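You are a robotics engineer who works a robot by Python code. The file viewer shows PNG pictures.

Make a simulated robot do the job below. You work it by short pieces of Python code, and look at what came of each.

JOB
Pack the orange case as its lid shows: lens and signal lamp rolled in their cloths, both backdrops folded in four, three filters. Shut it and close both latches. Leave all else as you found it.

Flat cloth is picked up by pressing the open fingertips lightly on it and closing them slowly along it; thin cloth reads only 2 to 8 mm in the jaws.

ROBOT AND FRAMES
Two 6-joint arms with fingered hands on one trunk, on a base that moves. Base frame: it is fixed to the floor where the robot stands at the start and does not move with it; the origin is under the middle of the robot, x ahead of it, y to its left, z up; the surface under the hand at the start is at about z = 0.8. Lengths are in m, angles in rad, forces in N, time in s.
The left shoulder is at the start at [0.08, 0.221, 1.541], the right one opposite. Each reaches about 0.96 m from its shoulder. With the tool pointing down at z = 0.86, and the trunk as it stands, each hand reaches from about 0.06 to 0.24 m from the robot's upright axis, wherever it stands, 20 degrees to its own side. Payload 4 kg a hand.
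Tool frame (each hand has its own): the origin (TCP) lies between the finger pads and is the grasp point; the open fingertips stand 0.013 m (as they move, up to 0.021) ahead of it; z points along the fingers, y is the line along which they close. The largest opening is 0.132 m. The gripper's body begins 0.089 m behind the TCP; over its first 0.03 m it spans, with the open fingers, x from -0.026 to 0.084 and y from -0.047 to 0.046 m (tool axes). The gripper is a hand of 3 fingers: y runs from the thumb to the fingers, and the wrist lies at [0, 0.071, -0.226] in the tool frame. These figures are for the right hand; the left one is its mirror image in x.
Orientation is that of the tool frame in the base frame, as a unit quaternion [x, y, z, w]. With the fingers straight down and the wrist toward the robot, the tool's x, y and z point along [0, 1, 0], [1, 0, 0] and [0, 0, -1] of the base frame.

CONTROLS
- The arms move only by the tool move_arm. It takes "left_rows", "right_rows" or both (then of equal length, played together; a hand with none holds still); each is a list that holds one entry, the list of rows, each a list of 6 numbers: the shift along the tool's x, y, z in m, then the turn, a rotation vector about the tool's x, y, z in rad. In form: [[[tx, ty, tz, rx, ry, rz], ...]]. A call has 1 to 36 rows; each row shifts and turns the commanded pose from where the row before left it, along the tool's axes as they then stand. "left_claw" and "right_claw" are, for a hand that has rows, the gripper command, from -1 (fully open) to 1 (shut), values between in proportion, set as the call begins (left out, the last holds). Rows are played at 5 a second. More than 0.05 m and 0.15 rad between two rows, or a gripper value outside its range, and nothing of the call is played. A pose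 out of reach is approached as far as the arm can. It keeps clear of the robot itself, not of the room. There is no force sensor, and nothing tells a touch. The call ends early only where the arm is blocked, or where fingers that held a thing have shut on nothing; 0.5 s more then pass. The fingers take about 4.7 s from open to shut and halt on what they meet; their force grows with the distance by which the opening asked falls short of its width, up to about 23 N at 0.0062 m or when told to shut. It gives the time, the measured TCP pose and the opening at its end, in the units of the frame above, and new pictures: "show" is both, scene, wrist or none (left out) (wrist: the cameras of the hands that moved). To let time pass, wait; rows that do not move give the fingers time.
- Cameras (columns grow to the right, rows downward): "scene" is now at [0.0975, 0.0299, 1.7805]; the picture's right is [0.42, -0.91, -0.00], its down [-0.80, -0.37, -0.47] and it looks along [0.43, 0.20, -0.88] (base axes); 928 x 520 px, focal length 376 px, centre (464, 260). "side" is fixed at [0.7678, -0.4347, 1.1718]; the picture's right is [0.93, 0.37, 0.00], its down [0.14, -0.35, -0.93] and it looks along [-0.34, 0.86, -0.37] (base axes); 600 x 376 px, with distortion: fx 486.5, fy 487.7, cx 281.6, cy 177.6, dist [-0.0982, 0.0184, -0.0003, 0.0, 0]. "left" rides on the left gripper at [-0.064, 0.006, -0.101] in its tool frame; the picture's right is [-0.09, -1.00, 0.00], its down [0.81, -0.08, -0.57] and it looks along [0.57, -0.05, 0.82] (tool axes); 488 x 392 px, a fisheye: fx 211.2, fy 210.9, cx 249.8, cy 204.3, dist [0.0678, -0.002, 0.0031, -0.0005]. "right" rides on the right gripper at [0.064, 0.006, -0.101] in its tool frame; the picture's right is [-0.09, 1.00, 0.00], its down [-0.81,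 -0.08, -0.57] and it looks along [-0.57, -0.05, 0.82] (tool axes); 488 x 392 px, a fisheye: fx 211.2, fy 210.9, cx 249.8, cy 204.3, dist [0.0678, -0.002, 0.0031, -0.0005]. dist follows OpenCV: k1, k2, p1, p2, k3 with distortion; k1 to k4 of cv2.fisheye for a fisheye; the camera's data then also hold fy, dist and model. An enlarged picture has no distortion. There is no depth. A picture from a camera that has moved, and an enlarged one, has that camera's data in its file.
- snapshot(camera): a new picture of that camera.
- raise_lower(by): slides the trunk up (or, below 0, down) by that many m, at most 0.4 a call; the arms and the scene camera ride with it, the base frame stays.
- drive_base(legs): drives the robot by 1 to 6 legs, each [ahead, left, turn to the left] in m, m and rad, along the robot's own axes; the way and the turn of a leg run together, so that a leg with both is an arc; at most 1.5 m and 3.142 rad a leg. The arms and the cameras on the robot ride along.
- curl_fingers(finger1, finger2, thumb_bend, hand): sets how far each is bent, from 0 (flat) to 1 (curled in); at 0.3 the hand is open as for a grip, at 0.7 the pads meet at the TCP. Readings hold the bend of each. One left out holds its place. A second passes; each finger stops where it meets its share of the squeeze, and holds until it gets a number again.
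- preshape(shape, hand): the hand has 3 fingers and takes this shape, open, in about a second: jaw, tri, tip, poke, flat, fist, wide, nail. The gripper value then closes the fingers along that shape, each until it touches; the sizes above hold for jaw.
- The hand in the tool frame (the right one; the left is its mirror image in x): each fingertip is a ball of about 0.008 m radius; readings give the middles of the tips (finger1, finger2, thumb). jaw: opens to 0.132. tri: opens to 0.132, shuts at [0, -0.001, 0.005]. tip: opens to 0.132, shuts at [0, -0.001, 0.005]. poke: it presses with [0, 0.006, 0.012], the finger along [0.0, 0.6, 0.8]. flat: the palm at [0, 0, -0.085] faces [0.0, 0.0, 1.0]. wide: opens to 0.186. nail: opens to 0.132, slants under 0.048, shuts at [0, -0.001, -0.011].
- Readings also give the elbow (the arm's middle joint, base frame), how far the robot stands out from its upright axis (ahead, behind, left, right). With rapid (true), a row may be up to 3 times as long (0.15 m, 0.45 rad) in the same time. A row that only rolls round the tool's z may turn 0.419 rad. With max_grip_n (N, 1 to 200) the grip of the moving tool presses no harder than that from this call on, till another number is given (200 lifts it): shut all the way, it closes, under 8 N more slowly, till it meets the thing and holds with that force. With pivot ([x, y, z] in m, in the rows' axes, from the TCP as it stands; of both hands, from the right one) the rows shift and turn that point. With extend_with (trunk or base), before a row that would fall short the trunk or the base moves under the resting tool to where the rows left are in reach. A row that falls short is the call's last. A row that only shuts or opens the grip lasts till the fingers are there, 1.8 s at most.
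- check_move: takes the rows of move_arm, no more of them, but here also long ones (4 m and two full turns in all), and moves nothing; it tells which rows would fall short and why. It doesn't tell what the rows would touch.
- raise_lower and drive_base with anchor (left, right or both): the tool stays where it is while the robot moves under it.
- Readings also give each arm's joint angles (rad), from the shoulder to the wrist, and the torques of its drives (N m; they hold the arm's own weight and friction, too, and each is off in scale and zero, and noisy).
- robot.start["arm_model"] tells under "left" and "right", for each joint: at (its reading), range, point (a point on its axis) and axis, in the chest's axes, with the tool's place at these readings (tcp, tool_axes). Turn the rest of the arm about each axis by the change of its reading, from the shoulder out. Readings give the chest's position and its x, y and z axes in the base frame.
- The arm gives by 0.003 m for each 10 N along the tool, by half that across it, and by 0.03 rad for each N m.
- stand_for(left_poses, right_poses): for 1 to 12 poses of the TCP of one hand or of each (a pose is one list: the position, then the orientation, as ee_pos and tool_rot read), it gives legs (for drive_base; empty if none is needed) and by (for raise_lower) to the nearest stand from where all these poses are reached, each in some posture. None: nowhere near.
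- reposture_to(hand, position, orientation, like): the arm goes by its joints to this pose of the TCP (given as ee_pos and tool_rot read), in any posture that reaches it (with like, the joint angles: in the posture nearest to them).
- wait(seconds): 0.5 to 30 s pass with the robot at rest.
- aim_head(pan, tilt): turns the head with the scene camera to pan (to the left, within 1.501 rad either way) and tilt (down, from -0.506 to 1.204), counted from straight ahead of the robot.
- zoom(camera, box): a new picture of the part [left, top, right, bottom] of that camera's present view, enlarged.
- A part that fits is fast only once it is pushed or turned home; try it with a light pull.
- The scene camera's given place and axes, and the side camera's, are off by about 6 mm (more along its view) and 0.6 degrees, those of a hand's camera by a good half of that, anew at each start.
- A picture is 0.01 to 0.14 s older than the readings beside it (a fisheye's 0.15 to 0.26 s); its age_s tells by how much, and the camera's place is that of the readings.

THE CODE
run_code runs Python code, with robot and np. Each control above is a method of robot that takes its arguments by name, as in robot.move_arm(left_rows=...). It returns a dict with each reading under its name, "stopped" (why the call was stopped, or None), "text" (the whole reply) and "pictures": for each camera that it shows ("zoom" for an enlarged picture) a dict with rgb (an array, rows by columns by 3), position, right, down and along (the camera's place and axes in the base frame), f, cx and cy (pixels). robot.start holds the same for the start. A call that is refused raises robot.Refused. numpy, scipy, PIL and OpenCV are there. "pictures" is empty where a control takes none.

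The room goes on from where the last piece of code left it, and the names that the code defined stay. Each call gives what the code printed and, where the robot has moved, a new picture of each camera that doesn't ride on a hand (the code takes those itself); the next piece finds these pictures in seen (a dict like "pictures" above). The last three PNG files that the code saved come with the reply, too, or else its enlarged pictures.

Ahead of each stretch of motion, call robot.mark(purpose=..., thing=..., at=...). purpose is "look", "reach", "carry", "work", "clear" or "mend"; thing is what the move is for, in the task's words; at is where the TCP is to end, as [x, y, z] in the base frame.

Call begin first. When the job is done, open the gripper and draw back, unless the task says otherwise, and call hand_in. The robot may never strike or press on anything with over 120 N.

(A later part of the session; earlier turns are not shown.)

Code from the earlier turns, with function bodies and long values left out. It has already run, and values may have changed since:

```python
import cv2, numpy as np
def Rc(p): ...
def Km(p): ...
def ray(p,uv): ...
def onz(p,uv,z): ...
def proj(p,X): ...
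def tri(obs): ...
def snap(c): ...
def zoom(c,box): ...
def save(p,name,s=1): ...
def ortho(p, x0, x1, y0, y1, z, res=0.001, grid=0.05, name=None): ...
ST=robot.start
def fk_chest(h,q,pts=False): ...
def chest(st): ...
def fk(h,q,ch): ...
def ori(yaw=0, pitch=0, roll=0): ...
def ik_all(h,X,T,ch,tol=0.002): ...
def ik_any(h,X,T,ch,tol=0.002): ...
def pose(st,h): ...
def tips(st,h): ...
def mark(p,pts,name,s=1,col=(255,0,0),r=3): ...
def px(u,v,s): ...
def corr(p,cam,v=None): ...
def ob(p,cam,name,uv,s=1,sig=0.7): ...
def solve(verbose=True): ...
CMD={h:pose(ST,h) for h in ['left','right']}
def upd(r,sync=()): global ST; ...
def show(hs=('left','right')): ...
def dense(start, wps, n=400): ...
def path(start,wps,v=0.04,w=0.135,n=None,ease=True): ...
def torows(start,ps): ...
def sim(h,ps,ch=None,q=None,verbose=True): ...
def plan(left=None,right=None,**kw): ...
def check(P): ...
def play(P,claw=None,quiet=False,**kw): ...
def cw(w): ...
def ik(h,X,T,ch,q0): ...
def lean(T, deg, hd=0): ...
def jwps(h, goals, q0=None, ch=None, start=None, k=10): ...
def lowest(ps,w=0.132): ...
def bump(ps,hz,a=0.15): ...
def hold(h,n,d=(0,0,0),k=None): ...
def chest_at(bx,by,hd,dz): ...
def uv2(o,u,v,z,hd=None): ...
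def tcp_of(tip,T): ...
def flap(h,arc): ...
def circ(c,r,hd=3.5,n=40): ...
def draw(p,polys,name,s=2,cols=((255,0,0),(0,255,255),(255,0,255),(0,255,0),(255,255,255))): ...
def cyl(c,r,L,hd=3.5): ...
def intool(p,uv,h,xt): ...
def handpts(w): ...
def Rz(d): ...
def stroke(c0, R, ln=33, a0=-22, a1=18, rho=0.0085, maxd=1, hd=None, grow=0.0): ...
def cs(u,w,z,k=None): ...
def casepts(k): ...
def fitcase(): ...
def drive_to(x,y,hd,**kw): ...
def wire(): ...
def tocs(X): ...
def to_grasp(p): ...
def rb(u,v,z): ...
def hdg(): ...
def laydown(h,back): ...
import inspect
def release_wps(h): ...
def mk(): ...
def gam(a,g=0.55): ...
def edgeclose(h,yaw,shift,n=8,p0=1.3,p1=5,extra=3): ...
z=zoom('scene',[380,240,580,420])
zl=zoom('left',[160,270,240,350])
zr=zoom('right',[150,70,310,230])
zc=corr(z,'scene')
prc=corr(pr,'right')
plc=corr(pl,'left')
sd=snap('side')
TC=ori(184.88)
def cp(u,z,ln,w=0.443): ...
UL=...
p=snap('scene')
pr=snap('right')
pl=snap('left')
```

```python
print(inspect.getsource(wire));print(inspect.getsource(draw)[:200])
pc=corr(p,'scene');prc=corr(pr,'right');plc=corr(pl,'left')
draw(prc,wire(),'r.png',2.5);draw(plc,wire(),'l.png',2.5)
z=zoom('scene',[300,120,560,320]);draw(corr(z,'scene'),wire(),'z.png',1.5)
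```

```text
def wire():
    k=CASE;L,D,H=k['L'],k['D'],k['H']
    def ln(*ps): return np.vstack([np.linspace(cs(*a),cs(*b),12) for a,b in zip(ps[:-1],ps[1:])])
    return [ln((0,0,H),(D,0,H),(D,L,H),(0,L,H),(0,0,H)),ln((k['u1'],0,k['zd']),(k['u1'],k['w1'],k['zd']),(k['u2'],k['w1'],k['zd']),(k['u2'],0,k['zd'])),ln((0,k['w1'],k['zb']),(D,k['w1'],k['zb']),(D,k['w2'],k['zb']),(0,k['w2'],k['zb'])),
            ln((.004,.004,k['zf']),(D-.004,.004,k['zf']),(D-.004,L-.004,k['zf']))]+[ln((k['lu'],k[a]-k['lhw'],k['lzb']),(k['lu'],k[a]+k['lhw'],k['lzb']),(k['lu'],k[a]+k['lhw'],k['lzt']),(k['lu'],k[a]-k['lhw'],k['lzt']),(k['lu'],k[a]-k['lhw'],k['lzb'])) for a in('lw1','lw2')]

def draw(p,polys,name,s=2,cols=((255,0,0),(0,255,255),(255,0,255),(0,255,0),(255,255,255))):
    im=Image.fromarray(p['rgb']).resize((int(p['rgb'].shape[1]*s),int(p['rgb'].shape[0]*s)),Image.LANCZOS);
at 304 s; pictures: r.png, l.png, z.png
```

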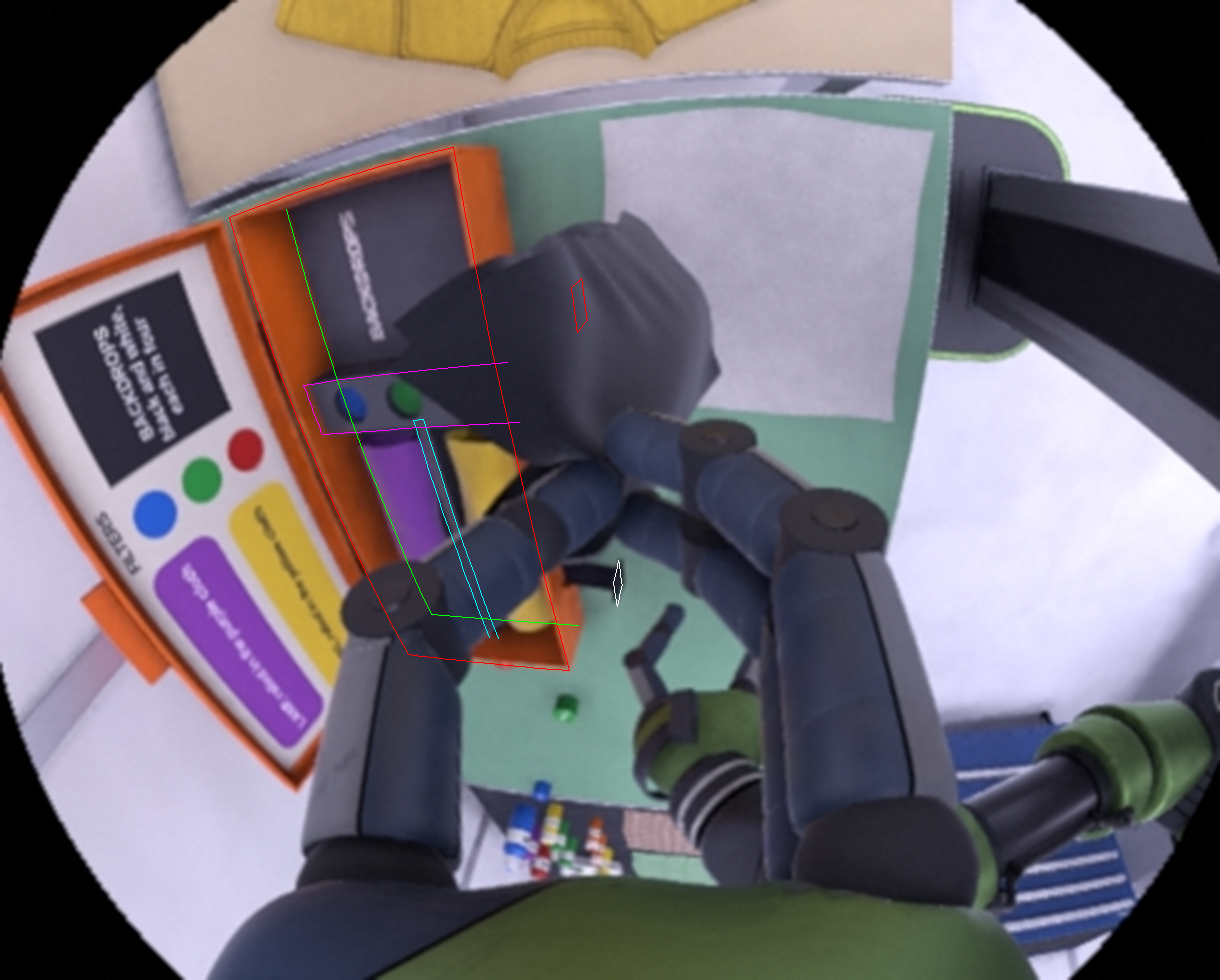

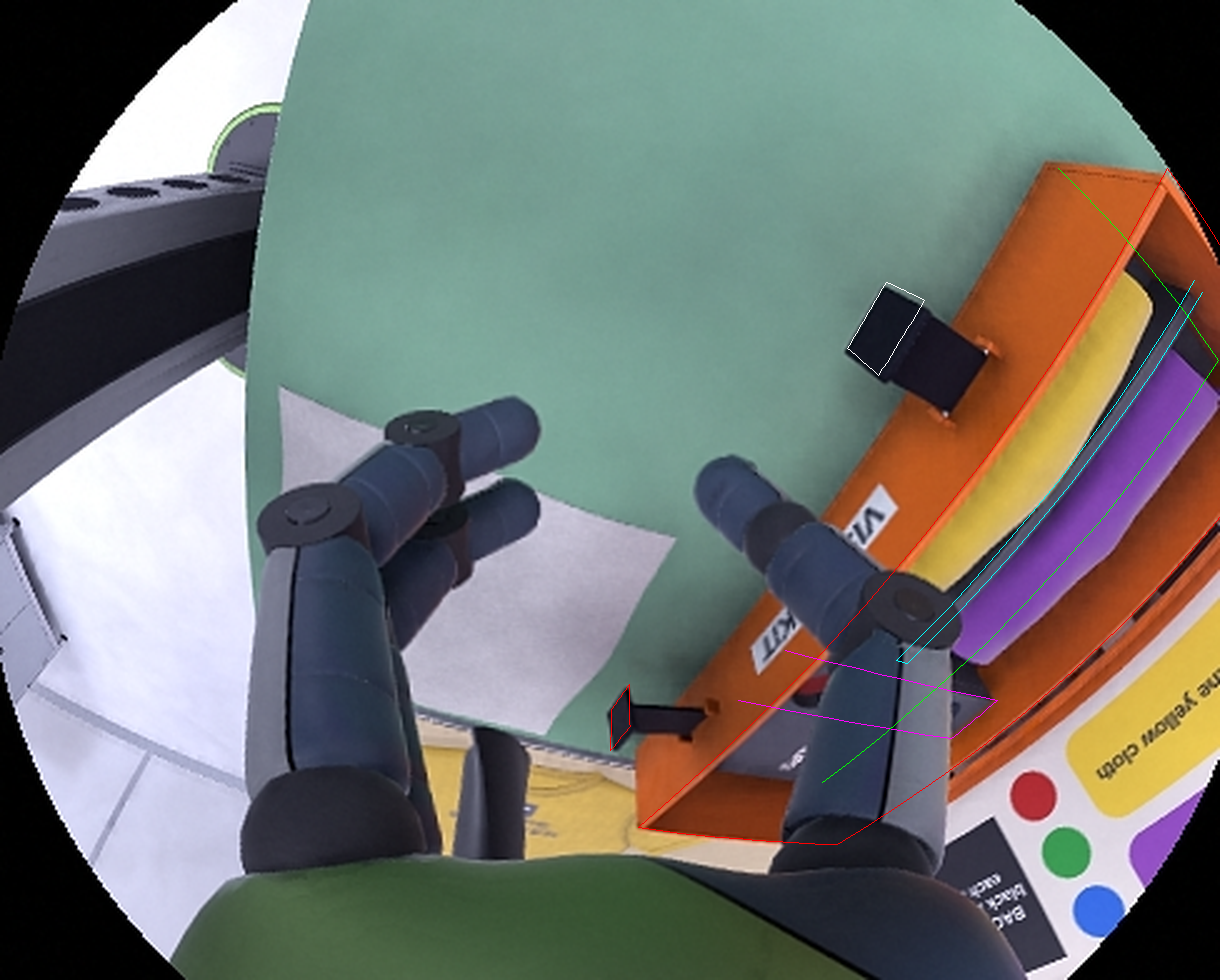

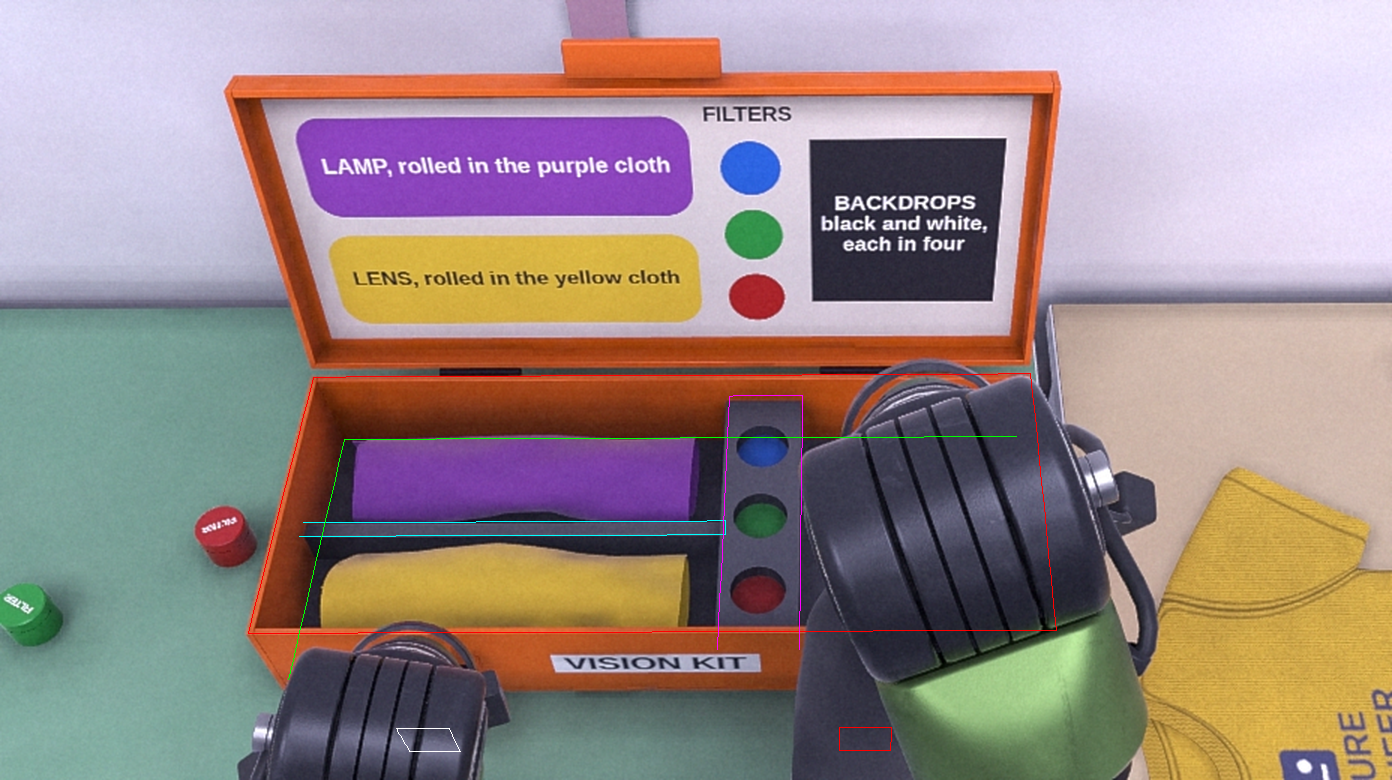

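```python
def cp(u,z,ln,w=0.447,dy=0): return (cs(u,w,z),lean(ori(184.88+dy),ln,4.88))
P=plan(right=[cp(-0.04,1.138,8),cp(0.03,1.125,8,dy=-3),cp(0.045,1.09,8,dy=-5),cp(0.047,1.048,8,dy=-6)],v=0.022)
sim('right',P['right'])
robot.mark(purpose='carry',thing='black backdrop',at=P['right'][-1][0].tolist())
play(P)
def look3():
    global pr,pl,z,zr
    pr=snap('right');save(gam(pr['rgb'],0.7),'r.png',2)
    zr=zoom('right',[130,50,350,250]);save(gam(zr['rgb'],0.6),'zr.png',2)
    z=zoom('scene',[430,170,560,320]);save(gam(z['rgb'],0.7),'z.png',1.5)
look3()
```

```text
right 13 rows; max err 0.0000 at 9 
 qmin [-0.57  0.18  0.    1.68 -0.42 -1.73 -2.87] qmax [-0.35  0.44  0.    2.32 -0.29 -1.29 -2.72] 
 qend [-0.35  0.39  0.    1.68 -0.34 -1.29 -2.72] lowest elbow [ 0.26 -0.82  1.1 ]
right X [ 0.7233 -0.6751  1.0492] err mm [-0.1  0.3  1.2] rot err [-0.002  0.     0.004] w 0.0 q [-0.347, 0.377, 0.0, 1.702, -0.332, -1.304, -2.733]
t 307.5 stopped None chest [0.0791, -0.6688, 1.4655] base [0.0754, -0.6706, 0.086]
at 308 s; pictures: scene, side, r.png, zr.png, z.png
```

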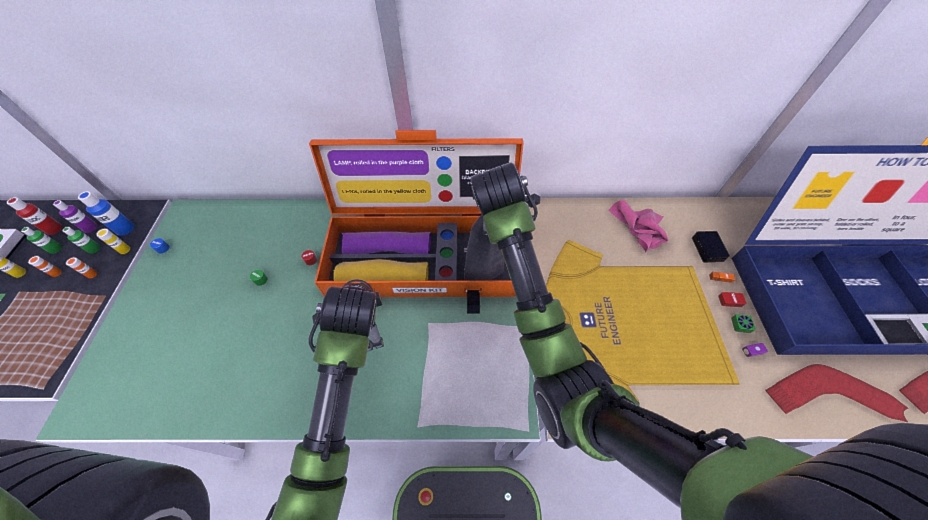

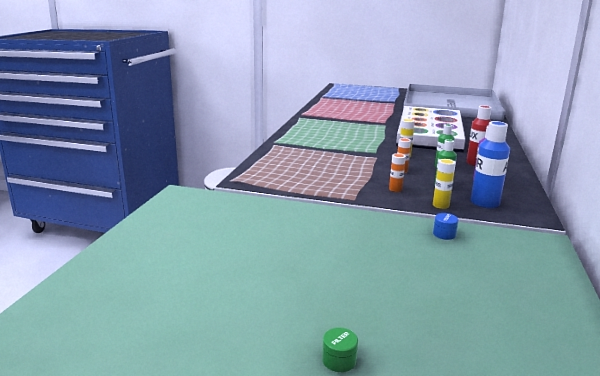

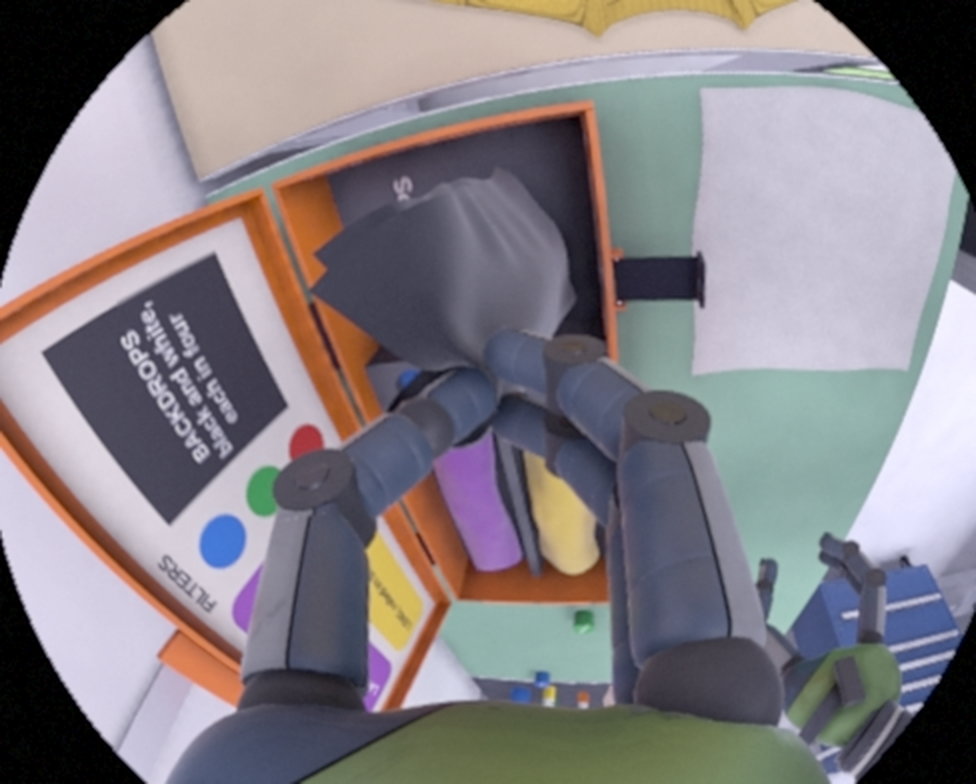

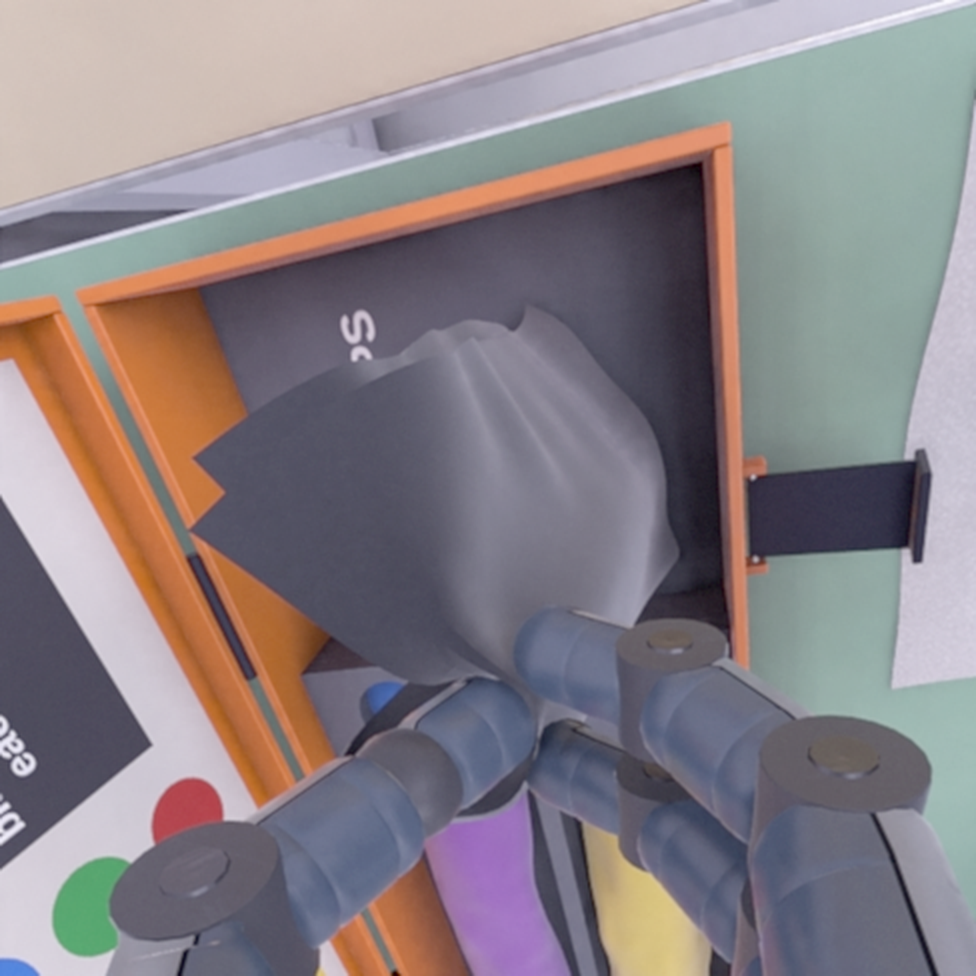

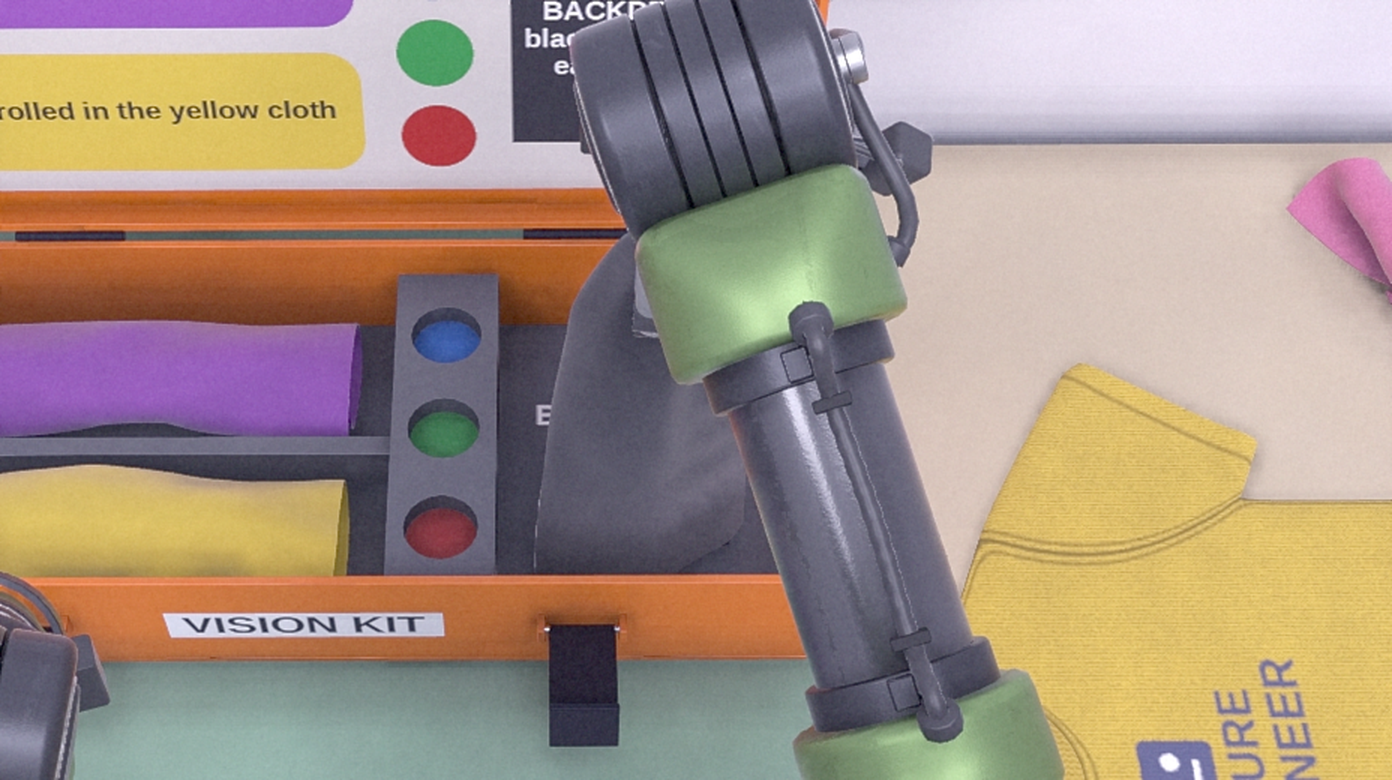

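```python
P=plan(right=[cp(0.078,1.035,8,dy=-5),cp(0.125,1.005,9,dy=-3),cp(0.163,0.975,11,dy=-1),cp(0.185,0.955,12)],v=0.018)
sim('right',P['right'])
robot.mark(purpose='work',thing='black backdrop',at=P['right'][-1][0].tolist())
play(P)
look3()
```

```text
right 11 rows; max err 0.0000 at 9 
 qmin [-0.34  0.4   0.    0.87 -0.33 -1.27 -2.75] qmax [-0.27  0.69  0.    1.65 -0.3  -0.7  -2.72] 
 qend [-0.27  0.69  0.    0.87 -0.33 -0.7  -2.72] lowest elbow [ 0.34 -0.81  1.14]
right X [ 0.8604 -0.6632  0.9557] err mm [-0.5  0.5  0.7] rot err [-0.     0.002 -0.003] w 0.0 q [-0.269, 0.668, 0.0, 0.92, -0.325, -0.726, -2.726]
t 310.5 stopped None chest [0.0797, -0.6687, 1.4655] base [0.0754, -0.6706, 0.086]
at 310 s; pictures: scene, side, r.png, zr.png, z.png
```

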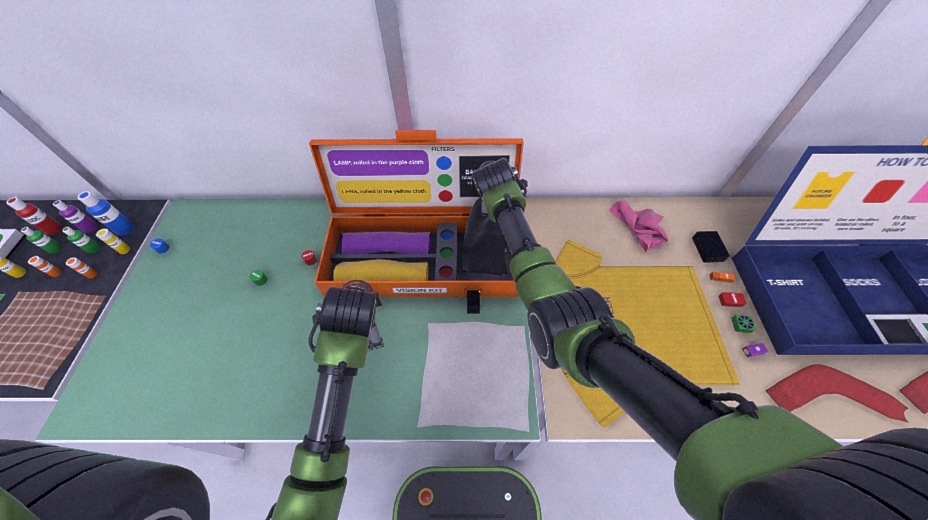

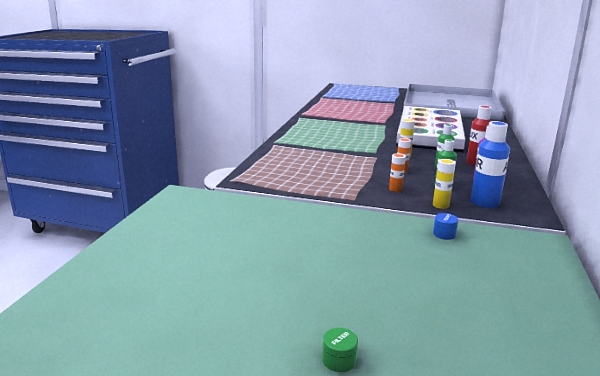

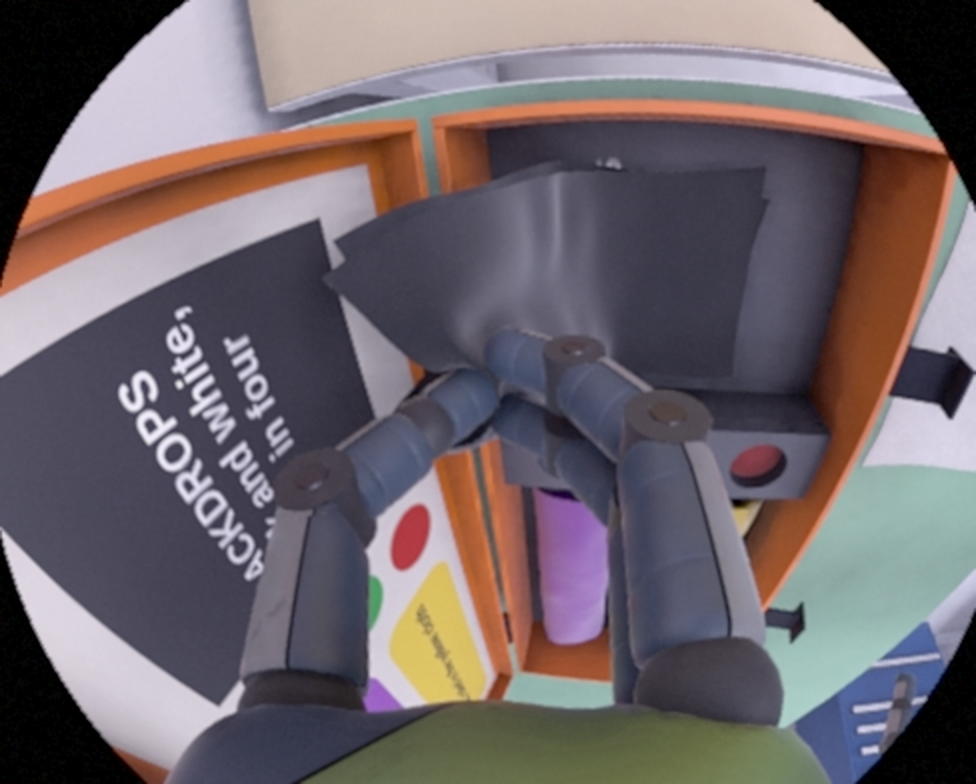

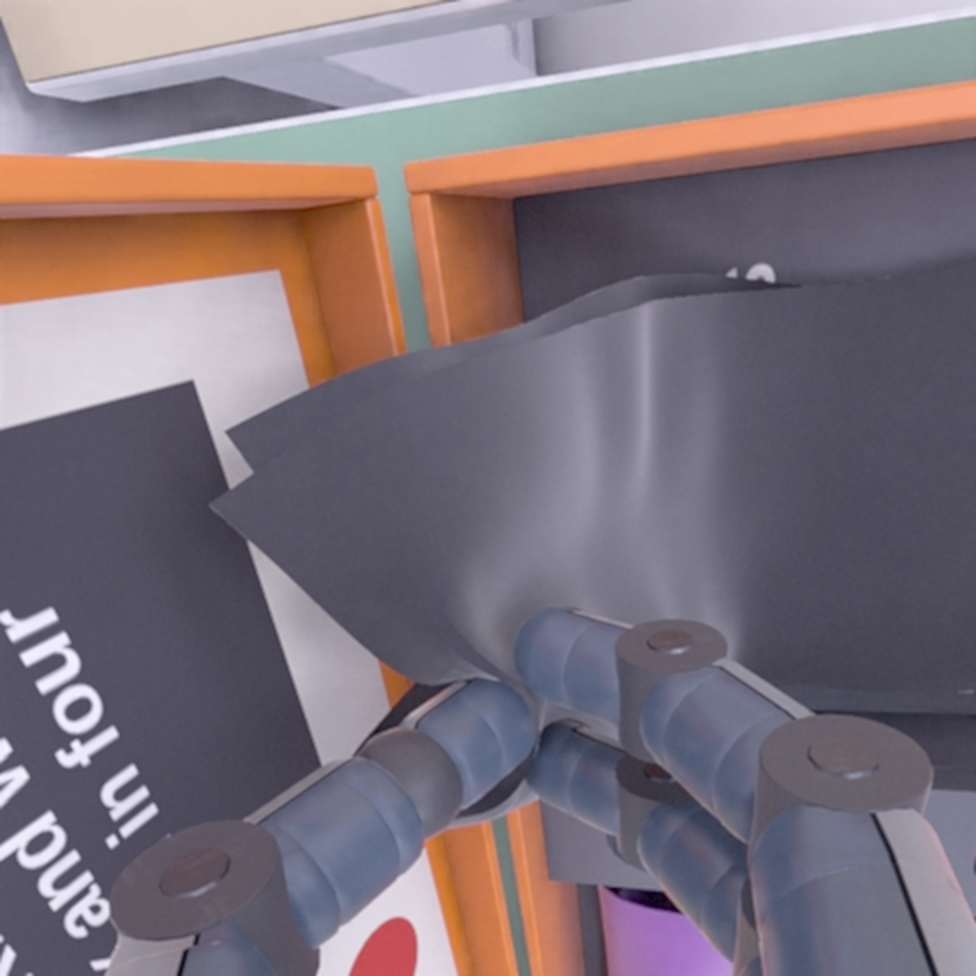

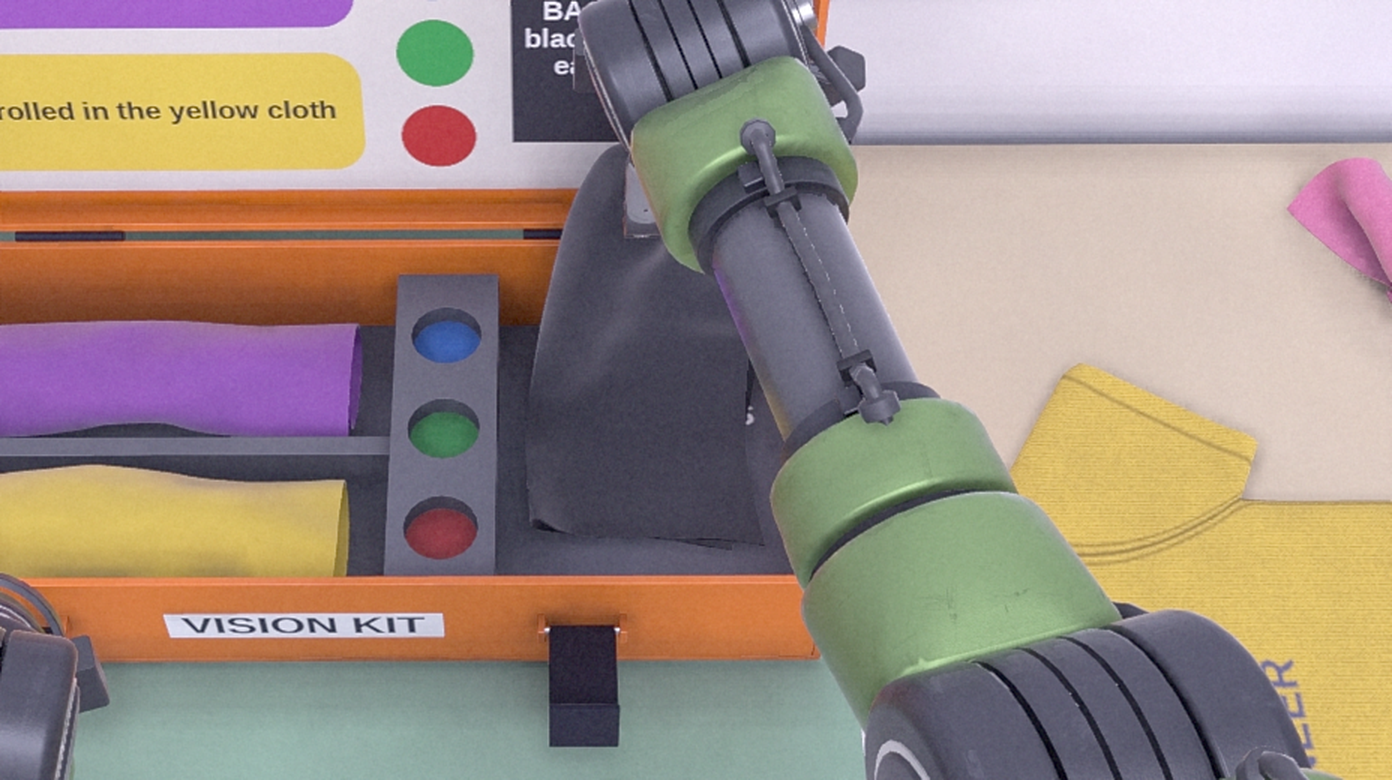

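```python
zc=corr(z,'scene');prc=corr(pr,'right')
for uv in [(531,521),(560,533),(650,540),(765,545)]: print('scene',tocs(onz(zc,px(*uv,1.5),0.812)).round(4))
for uv in [(765,168),(732,377),(740,290)]: print('right',tocs(onz(prc,px(*uv,2),0.812)).round(4))
print(tocs(pose(ST,'right')[0]))
```

```text
scene [0.078  0.3776 0.812 ]
scene [0.0703 0.3932 0.812 ]
scene [0.0657 0.4415 0.812 ]
scene [0.0623 0.5029 0.812 ]
right [0.0631 0.503  0.812 ]
right [0.0632 0.3725 0.812 ]
right [0.0689 0.4322 0.812 ]
[0.1845 0.4464 0.9557]
at 310 s; pictures: none, as the robot has not moved
```

```python
W0=0.443
P=plan(right=[cp(0.186,0.935,12,w=0.446),cp(0.178,0.919,12,w=0.446),cp(0.157,0.905,13,w=0.445),cp(0.13,0.887,15,w=0.444),cp(0.104,0.863,18,w=W0),cp(0.090,0.842,20,w=W0)],v=0.016)
sim('right',P['right'])
print(np.array([[tocs(x+t@q) for q in handpts(0.0)] for x,t in P['right']][-1]).round(3))
robot.mark(purpose='work',thing='black backdrop',at=P['right'][-1][0].tolist())
play(P)
look3()
```

```text
right 11 rows; max err 0.0000 at 6 
 qmin [-0.34  0.35  0.    0.77 -0.69 -0.68 -2.71] qmax [-0.27  0.71  0.    1.06 -0.34 -0.47 -2.34] 
 qend [-0.34  0.35  0.    1.05 -0.69 -0.47 -2.34] lowest elbow [ 0.32 -0.82  1.13]
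[[0.084 0.431 0.835]
 [0.037 0.431 0.871]
 [0.031 0.431 0.916]
 [0.084 0.455 0.835]
 [0.037 0.455 0.871]
 [0.031 0.455 0.916]
 [0.099 0.443 0.84 ]
 [0.112 0.443 0.898]
 [0.093 0.443 0.95 ]
 [0.056 0.518 0.936]
 [0.056 0.368 0.936]]
right X [ 0.7653 -0.6676  0.8428] err mm [-0.6  0.2  0.8] rot err [-0.002  0.     0.002] w 0.0 q [-0.342, 0.332, 0.0, 1.082, -0.674, -0.483, -2.354]
t 313.2 stopped None chest [0.079, -0.6687, 1.4655] base [0.0754, -0.6706, 0.086]
at 313 s; pictures: scene, side, r.png, zr.png, z.png
```

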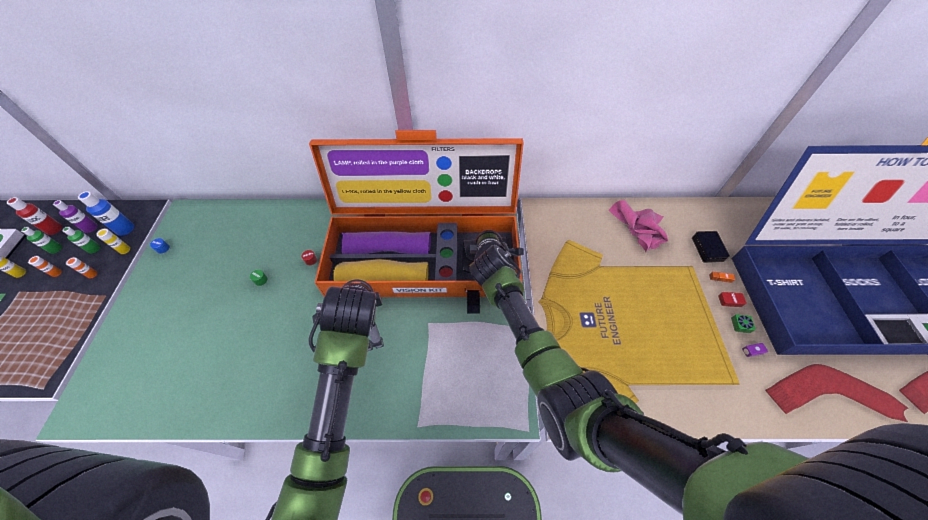

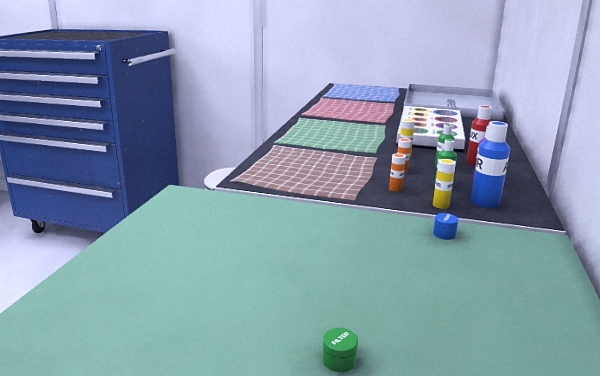

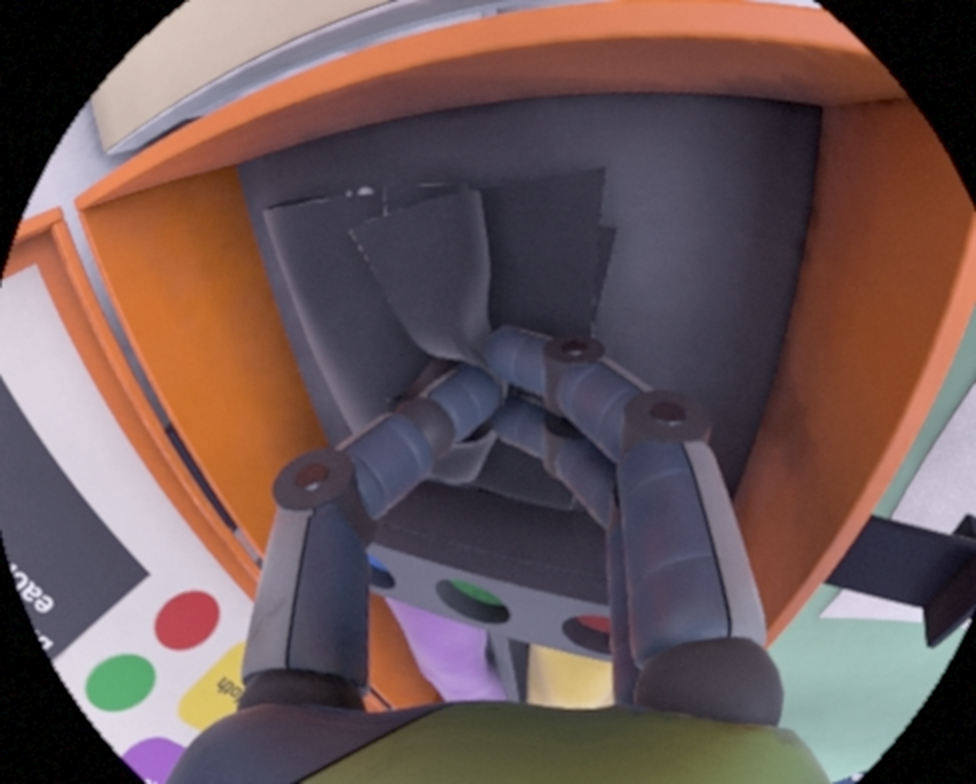

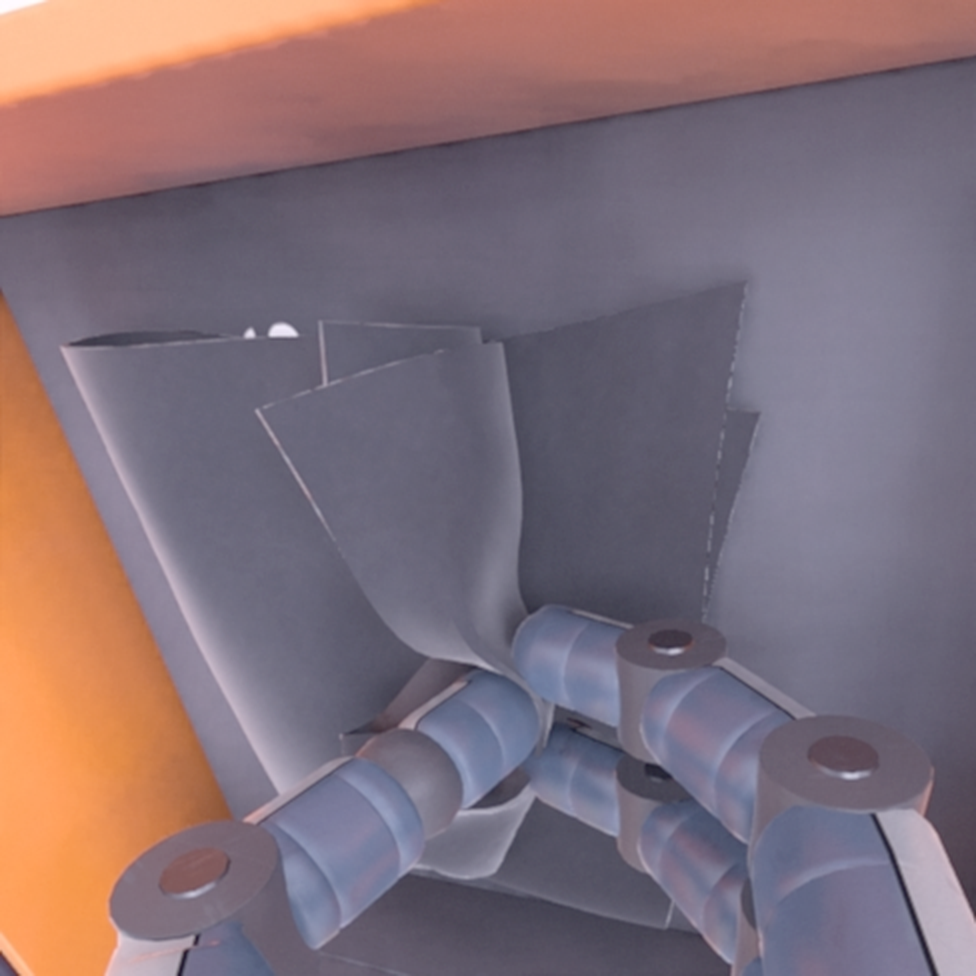

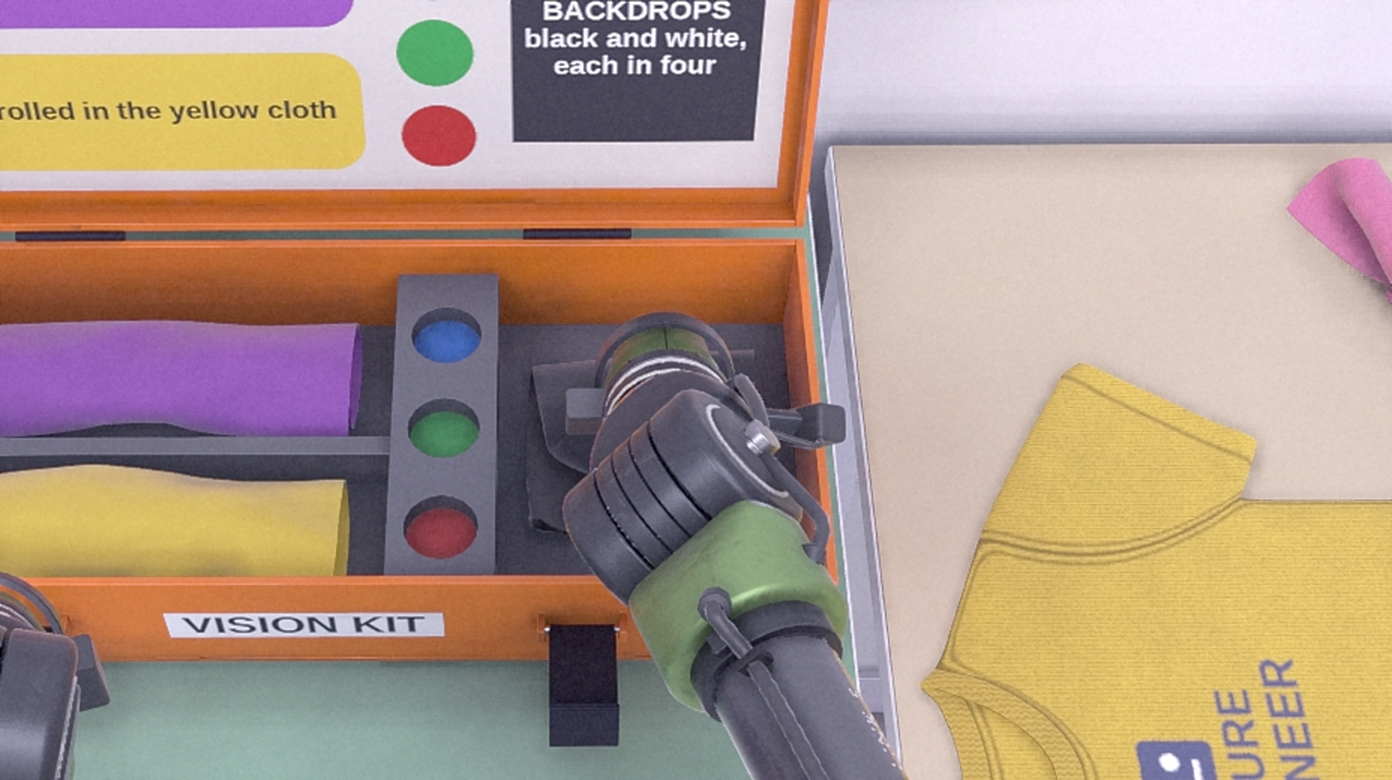

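```python
zc=corr(z,'scene');prc=corr(pr,'right')
print(tri([(zc,px(752,351,1.5)),(prc,px(266,209,2))]),tocs(tri([(zc,px(752,351,1.5)),(prc,px(266,209,2))])[0]))
for zz_ in (0.815,0.82,0.825): print(tocs(onz(zc,px(533,365,1.5),zz_)).round(4),tocs(onz(prc,px(266,209,2),zz_)).round(4))
for uv in [(605,168),(613,228),(572,510)]: print('free',tocs(onz(prc,px(*uv,2),0.812)).round(4))
for zz_ in (0.82,0.83,0.84):print('hem',zz_,tocs(onz(prc,px(481,190,2),zz_)).round(4),tocs(onz(prc,px(350,231,2),zz_)).round(4))
```

```text
(array([ 0.8663, -0.7192,  0.8206]), [0.0003, 0.0003]) [0.1856 0.5027 0.8206]
[0.1808 0.3787 0.815 ] [0.192  0.5021 0.815 ]
[0.177  0.3788 0.82  ] [0.186  0.5024 0.82  ]
[0.1733 0.3788 0.825 ] [0.18   0.5028 0.825 ]
free [0.0603 0.5033 0.812 ]
free [0.058 0.486 0.812]
free [0.0696 0.3635 0.812 ]
hem 0.82 [0.0947 0.4988 0.82  ] [0.1456 0.4893 0.82  ]
hem 0.83 [0.0904 0.4998 0.83  ] [0.137  0.4911 0.83  ]
hem 0.84 [0.0861 0.5009 0.84  ] [0.1284 0.493  0.84  ]
at 313 s; pictures: none, as the robot has not moved
```

```python
X,T=CMD['right']
P={'right':hold('right',3)+path(CMD['right'],[cp(0.086,0.855,16,w=W0),cp(0.078,0.878,10,w=W0)],v=0.012)}
robot.mark(purpose='clear',thing='black backdrop',at=P['right'][-1][0].tolist())
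play(P,claw=cw(0.028))
look3()
```

```text
right X [ 0.7541 -0.669   0.879 ] err mm [ 0.1 -0.2  1. ] rot err [-0.003 -0.003 -0.   ] w 0.0292 q [-0.326, 0.367, 0.0, 1.203, -0.372, -0.754, -2.655]
t 315.9 stopped None chest [0.0791, -0.6688, 1.4655] base [0.0754, -0.6706, 0.086]
at 316 s; pictures: scene, side, r.png, zr.png, z.png
```

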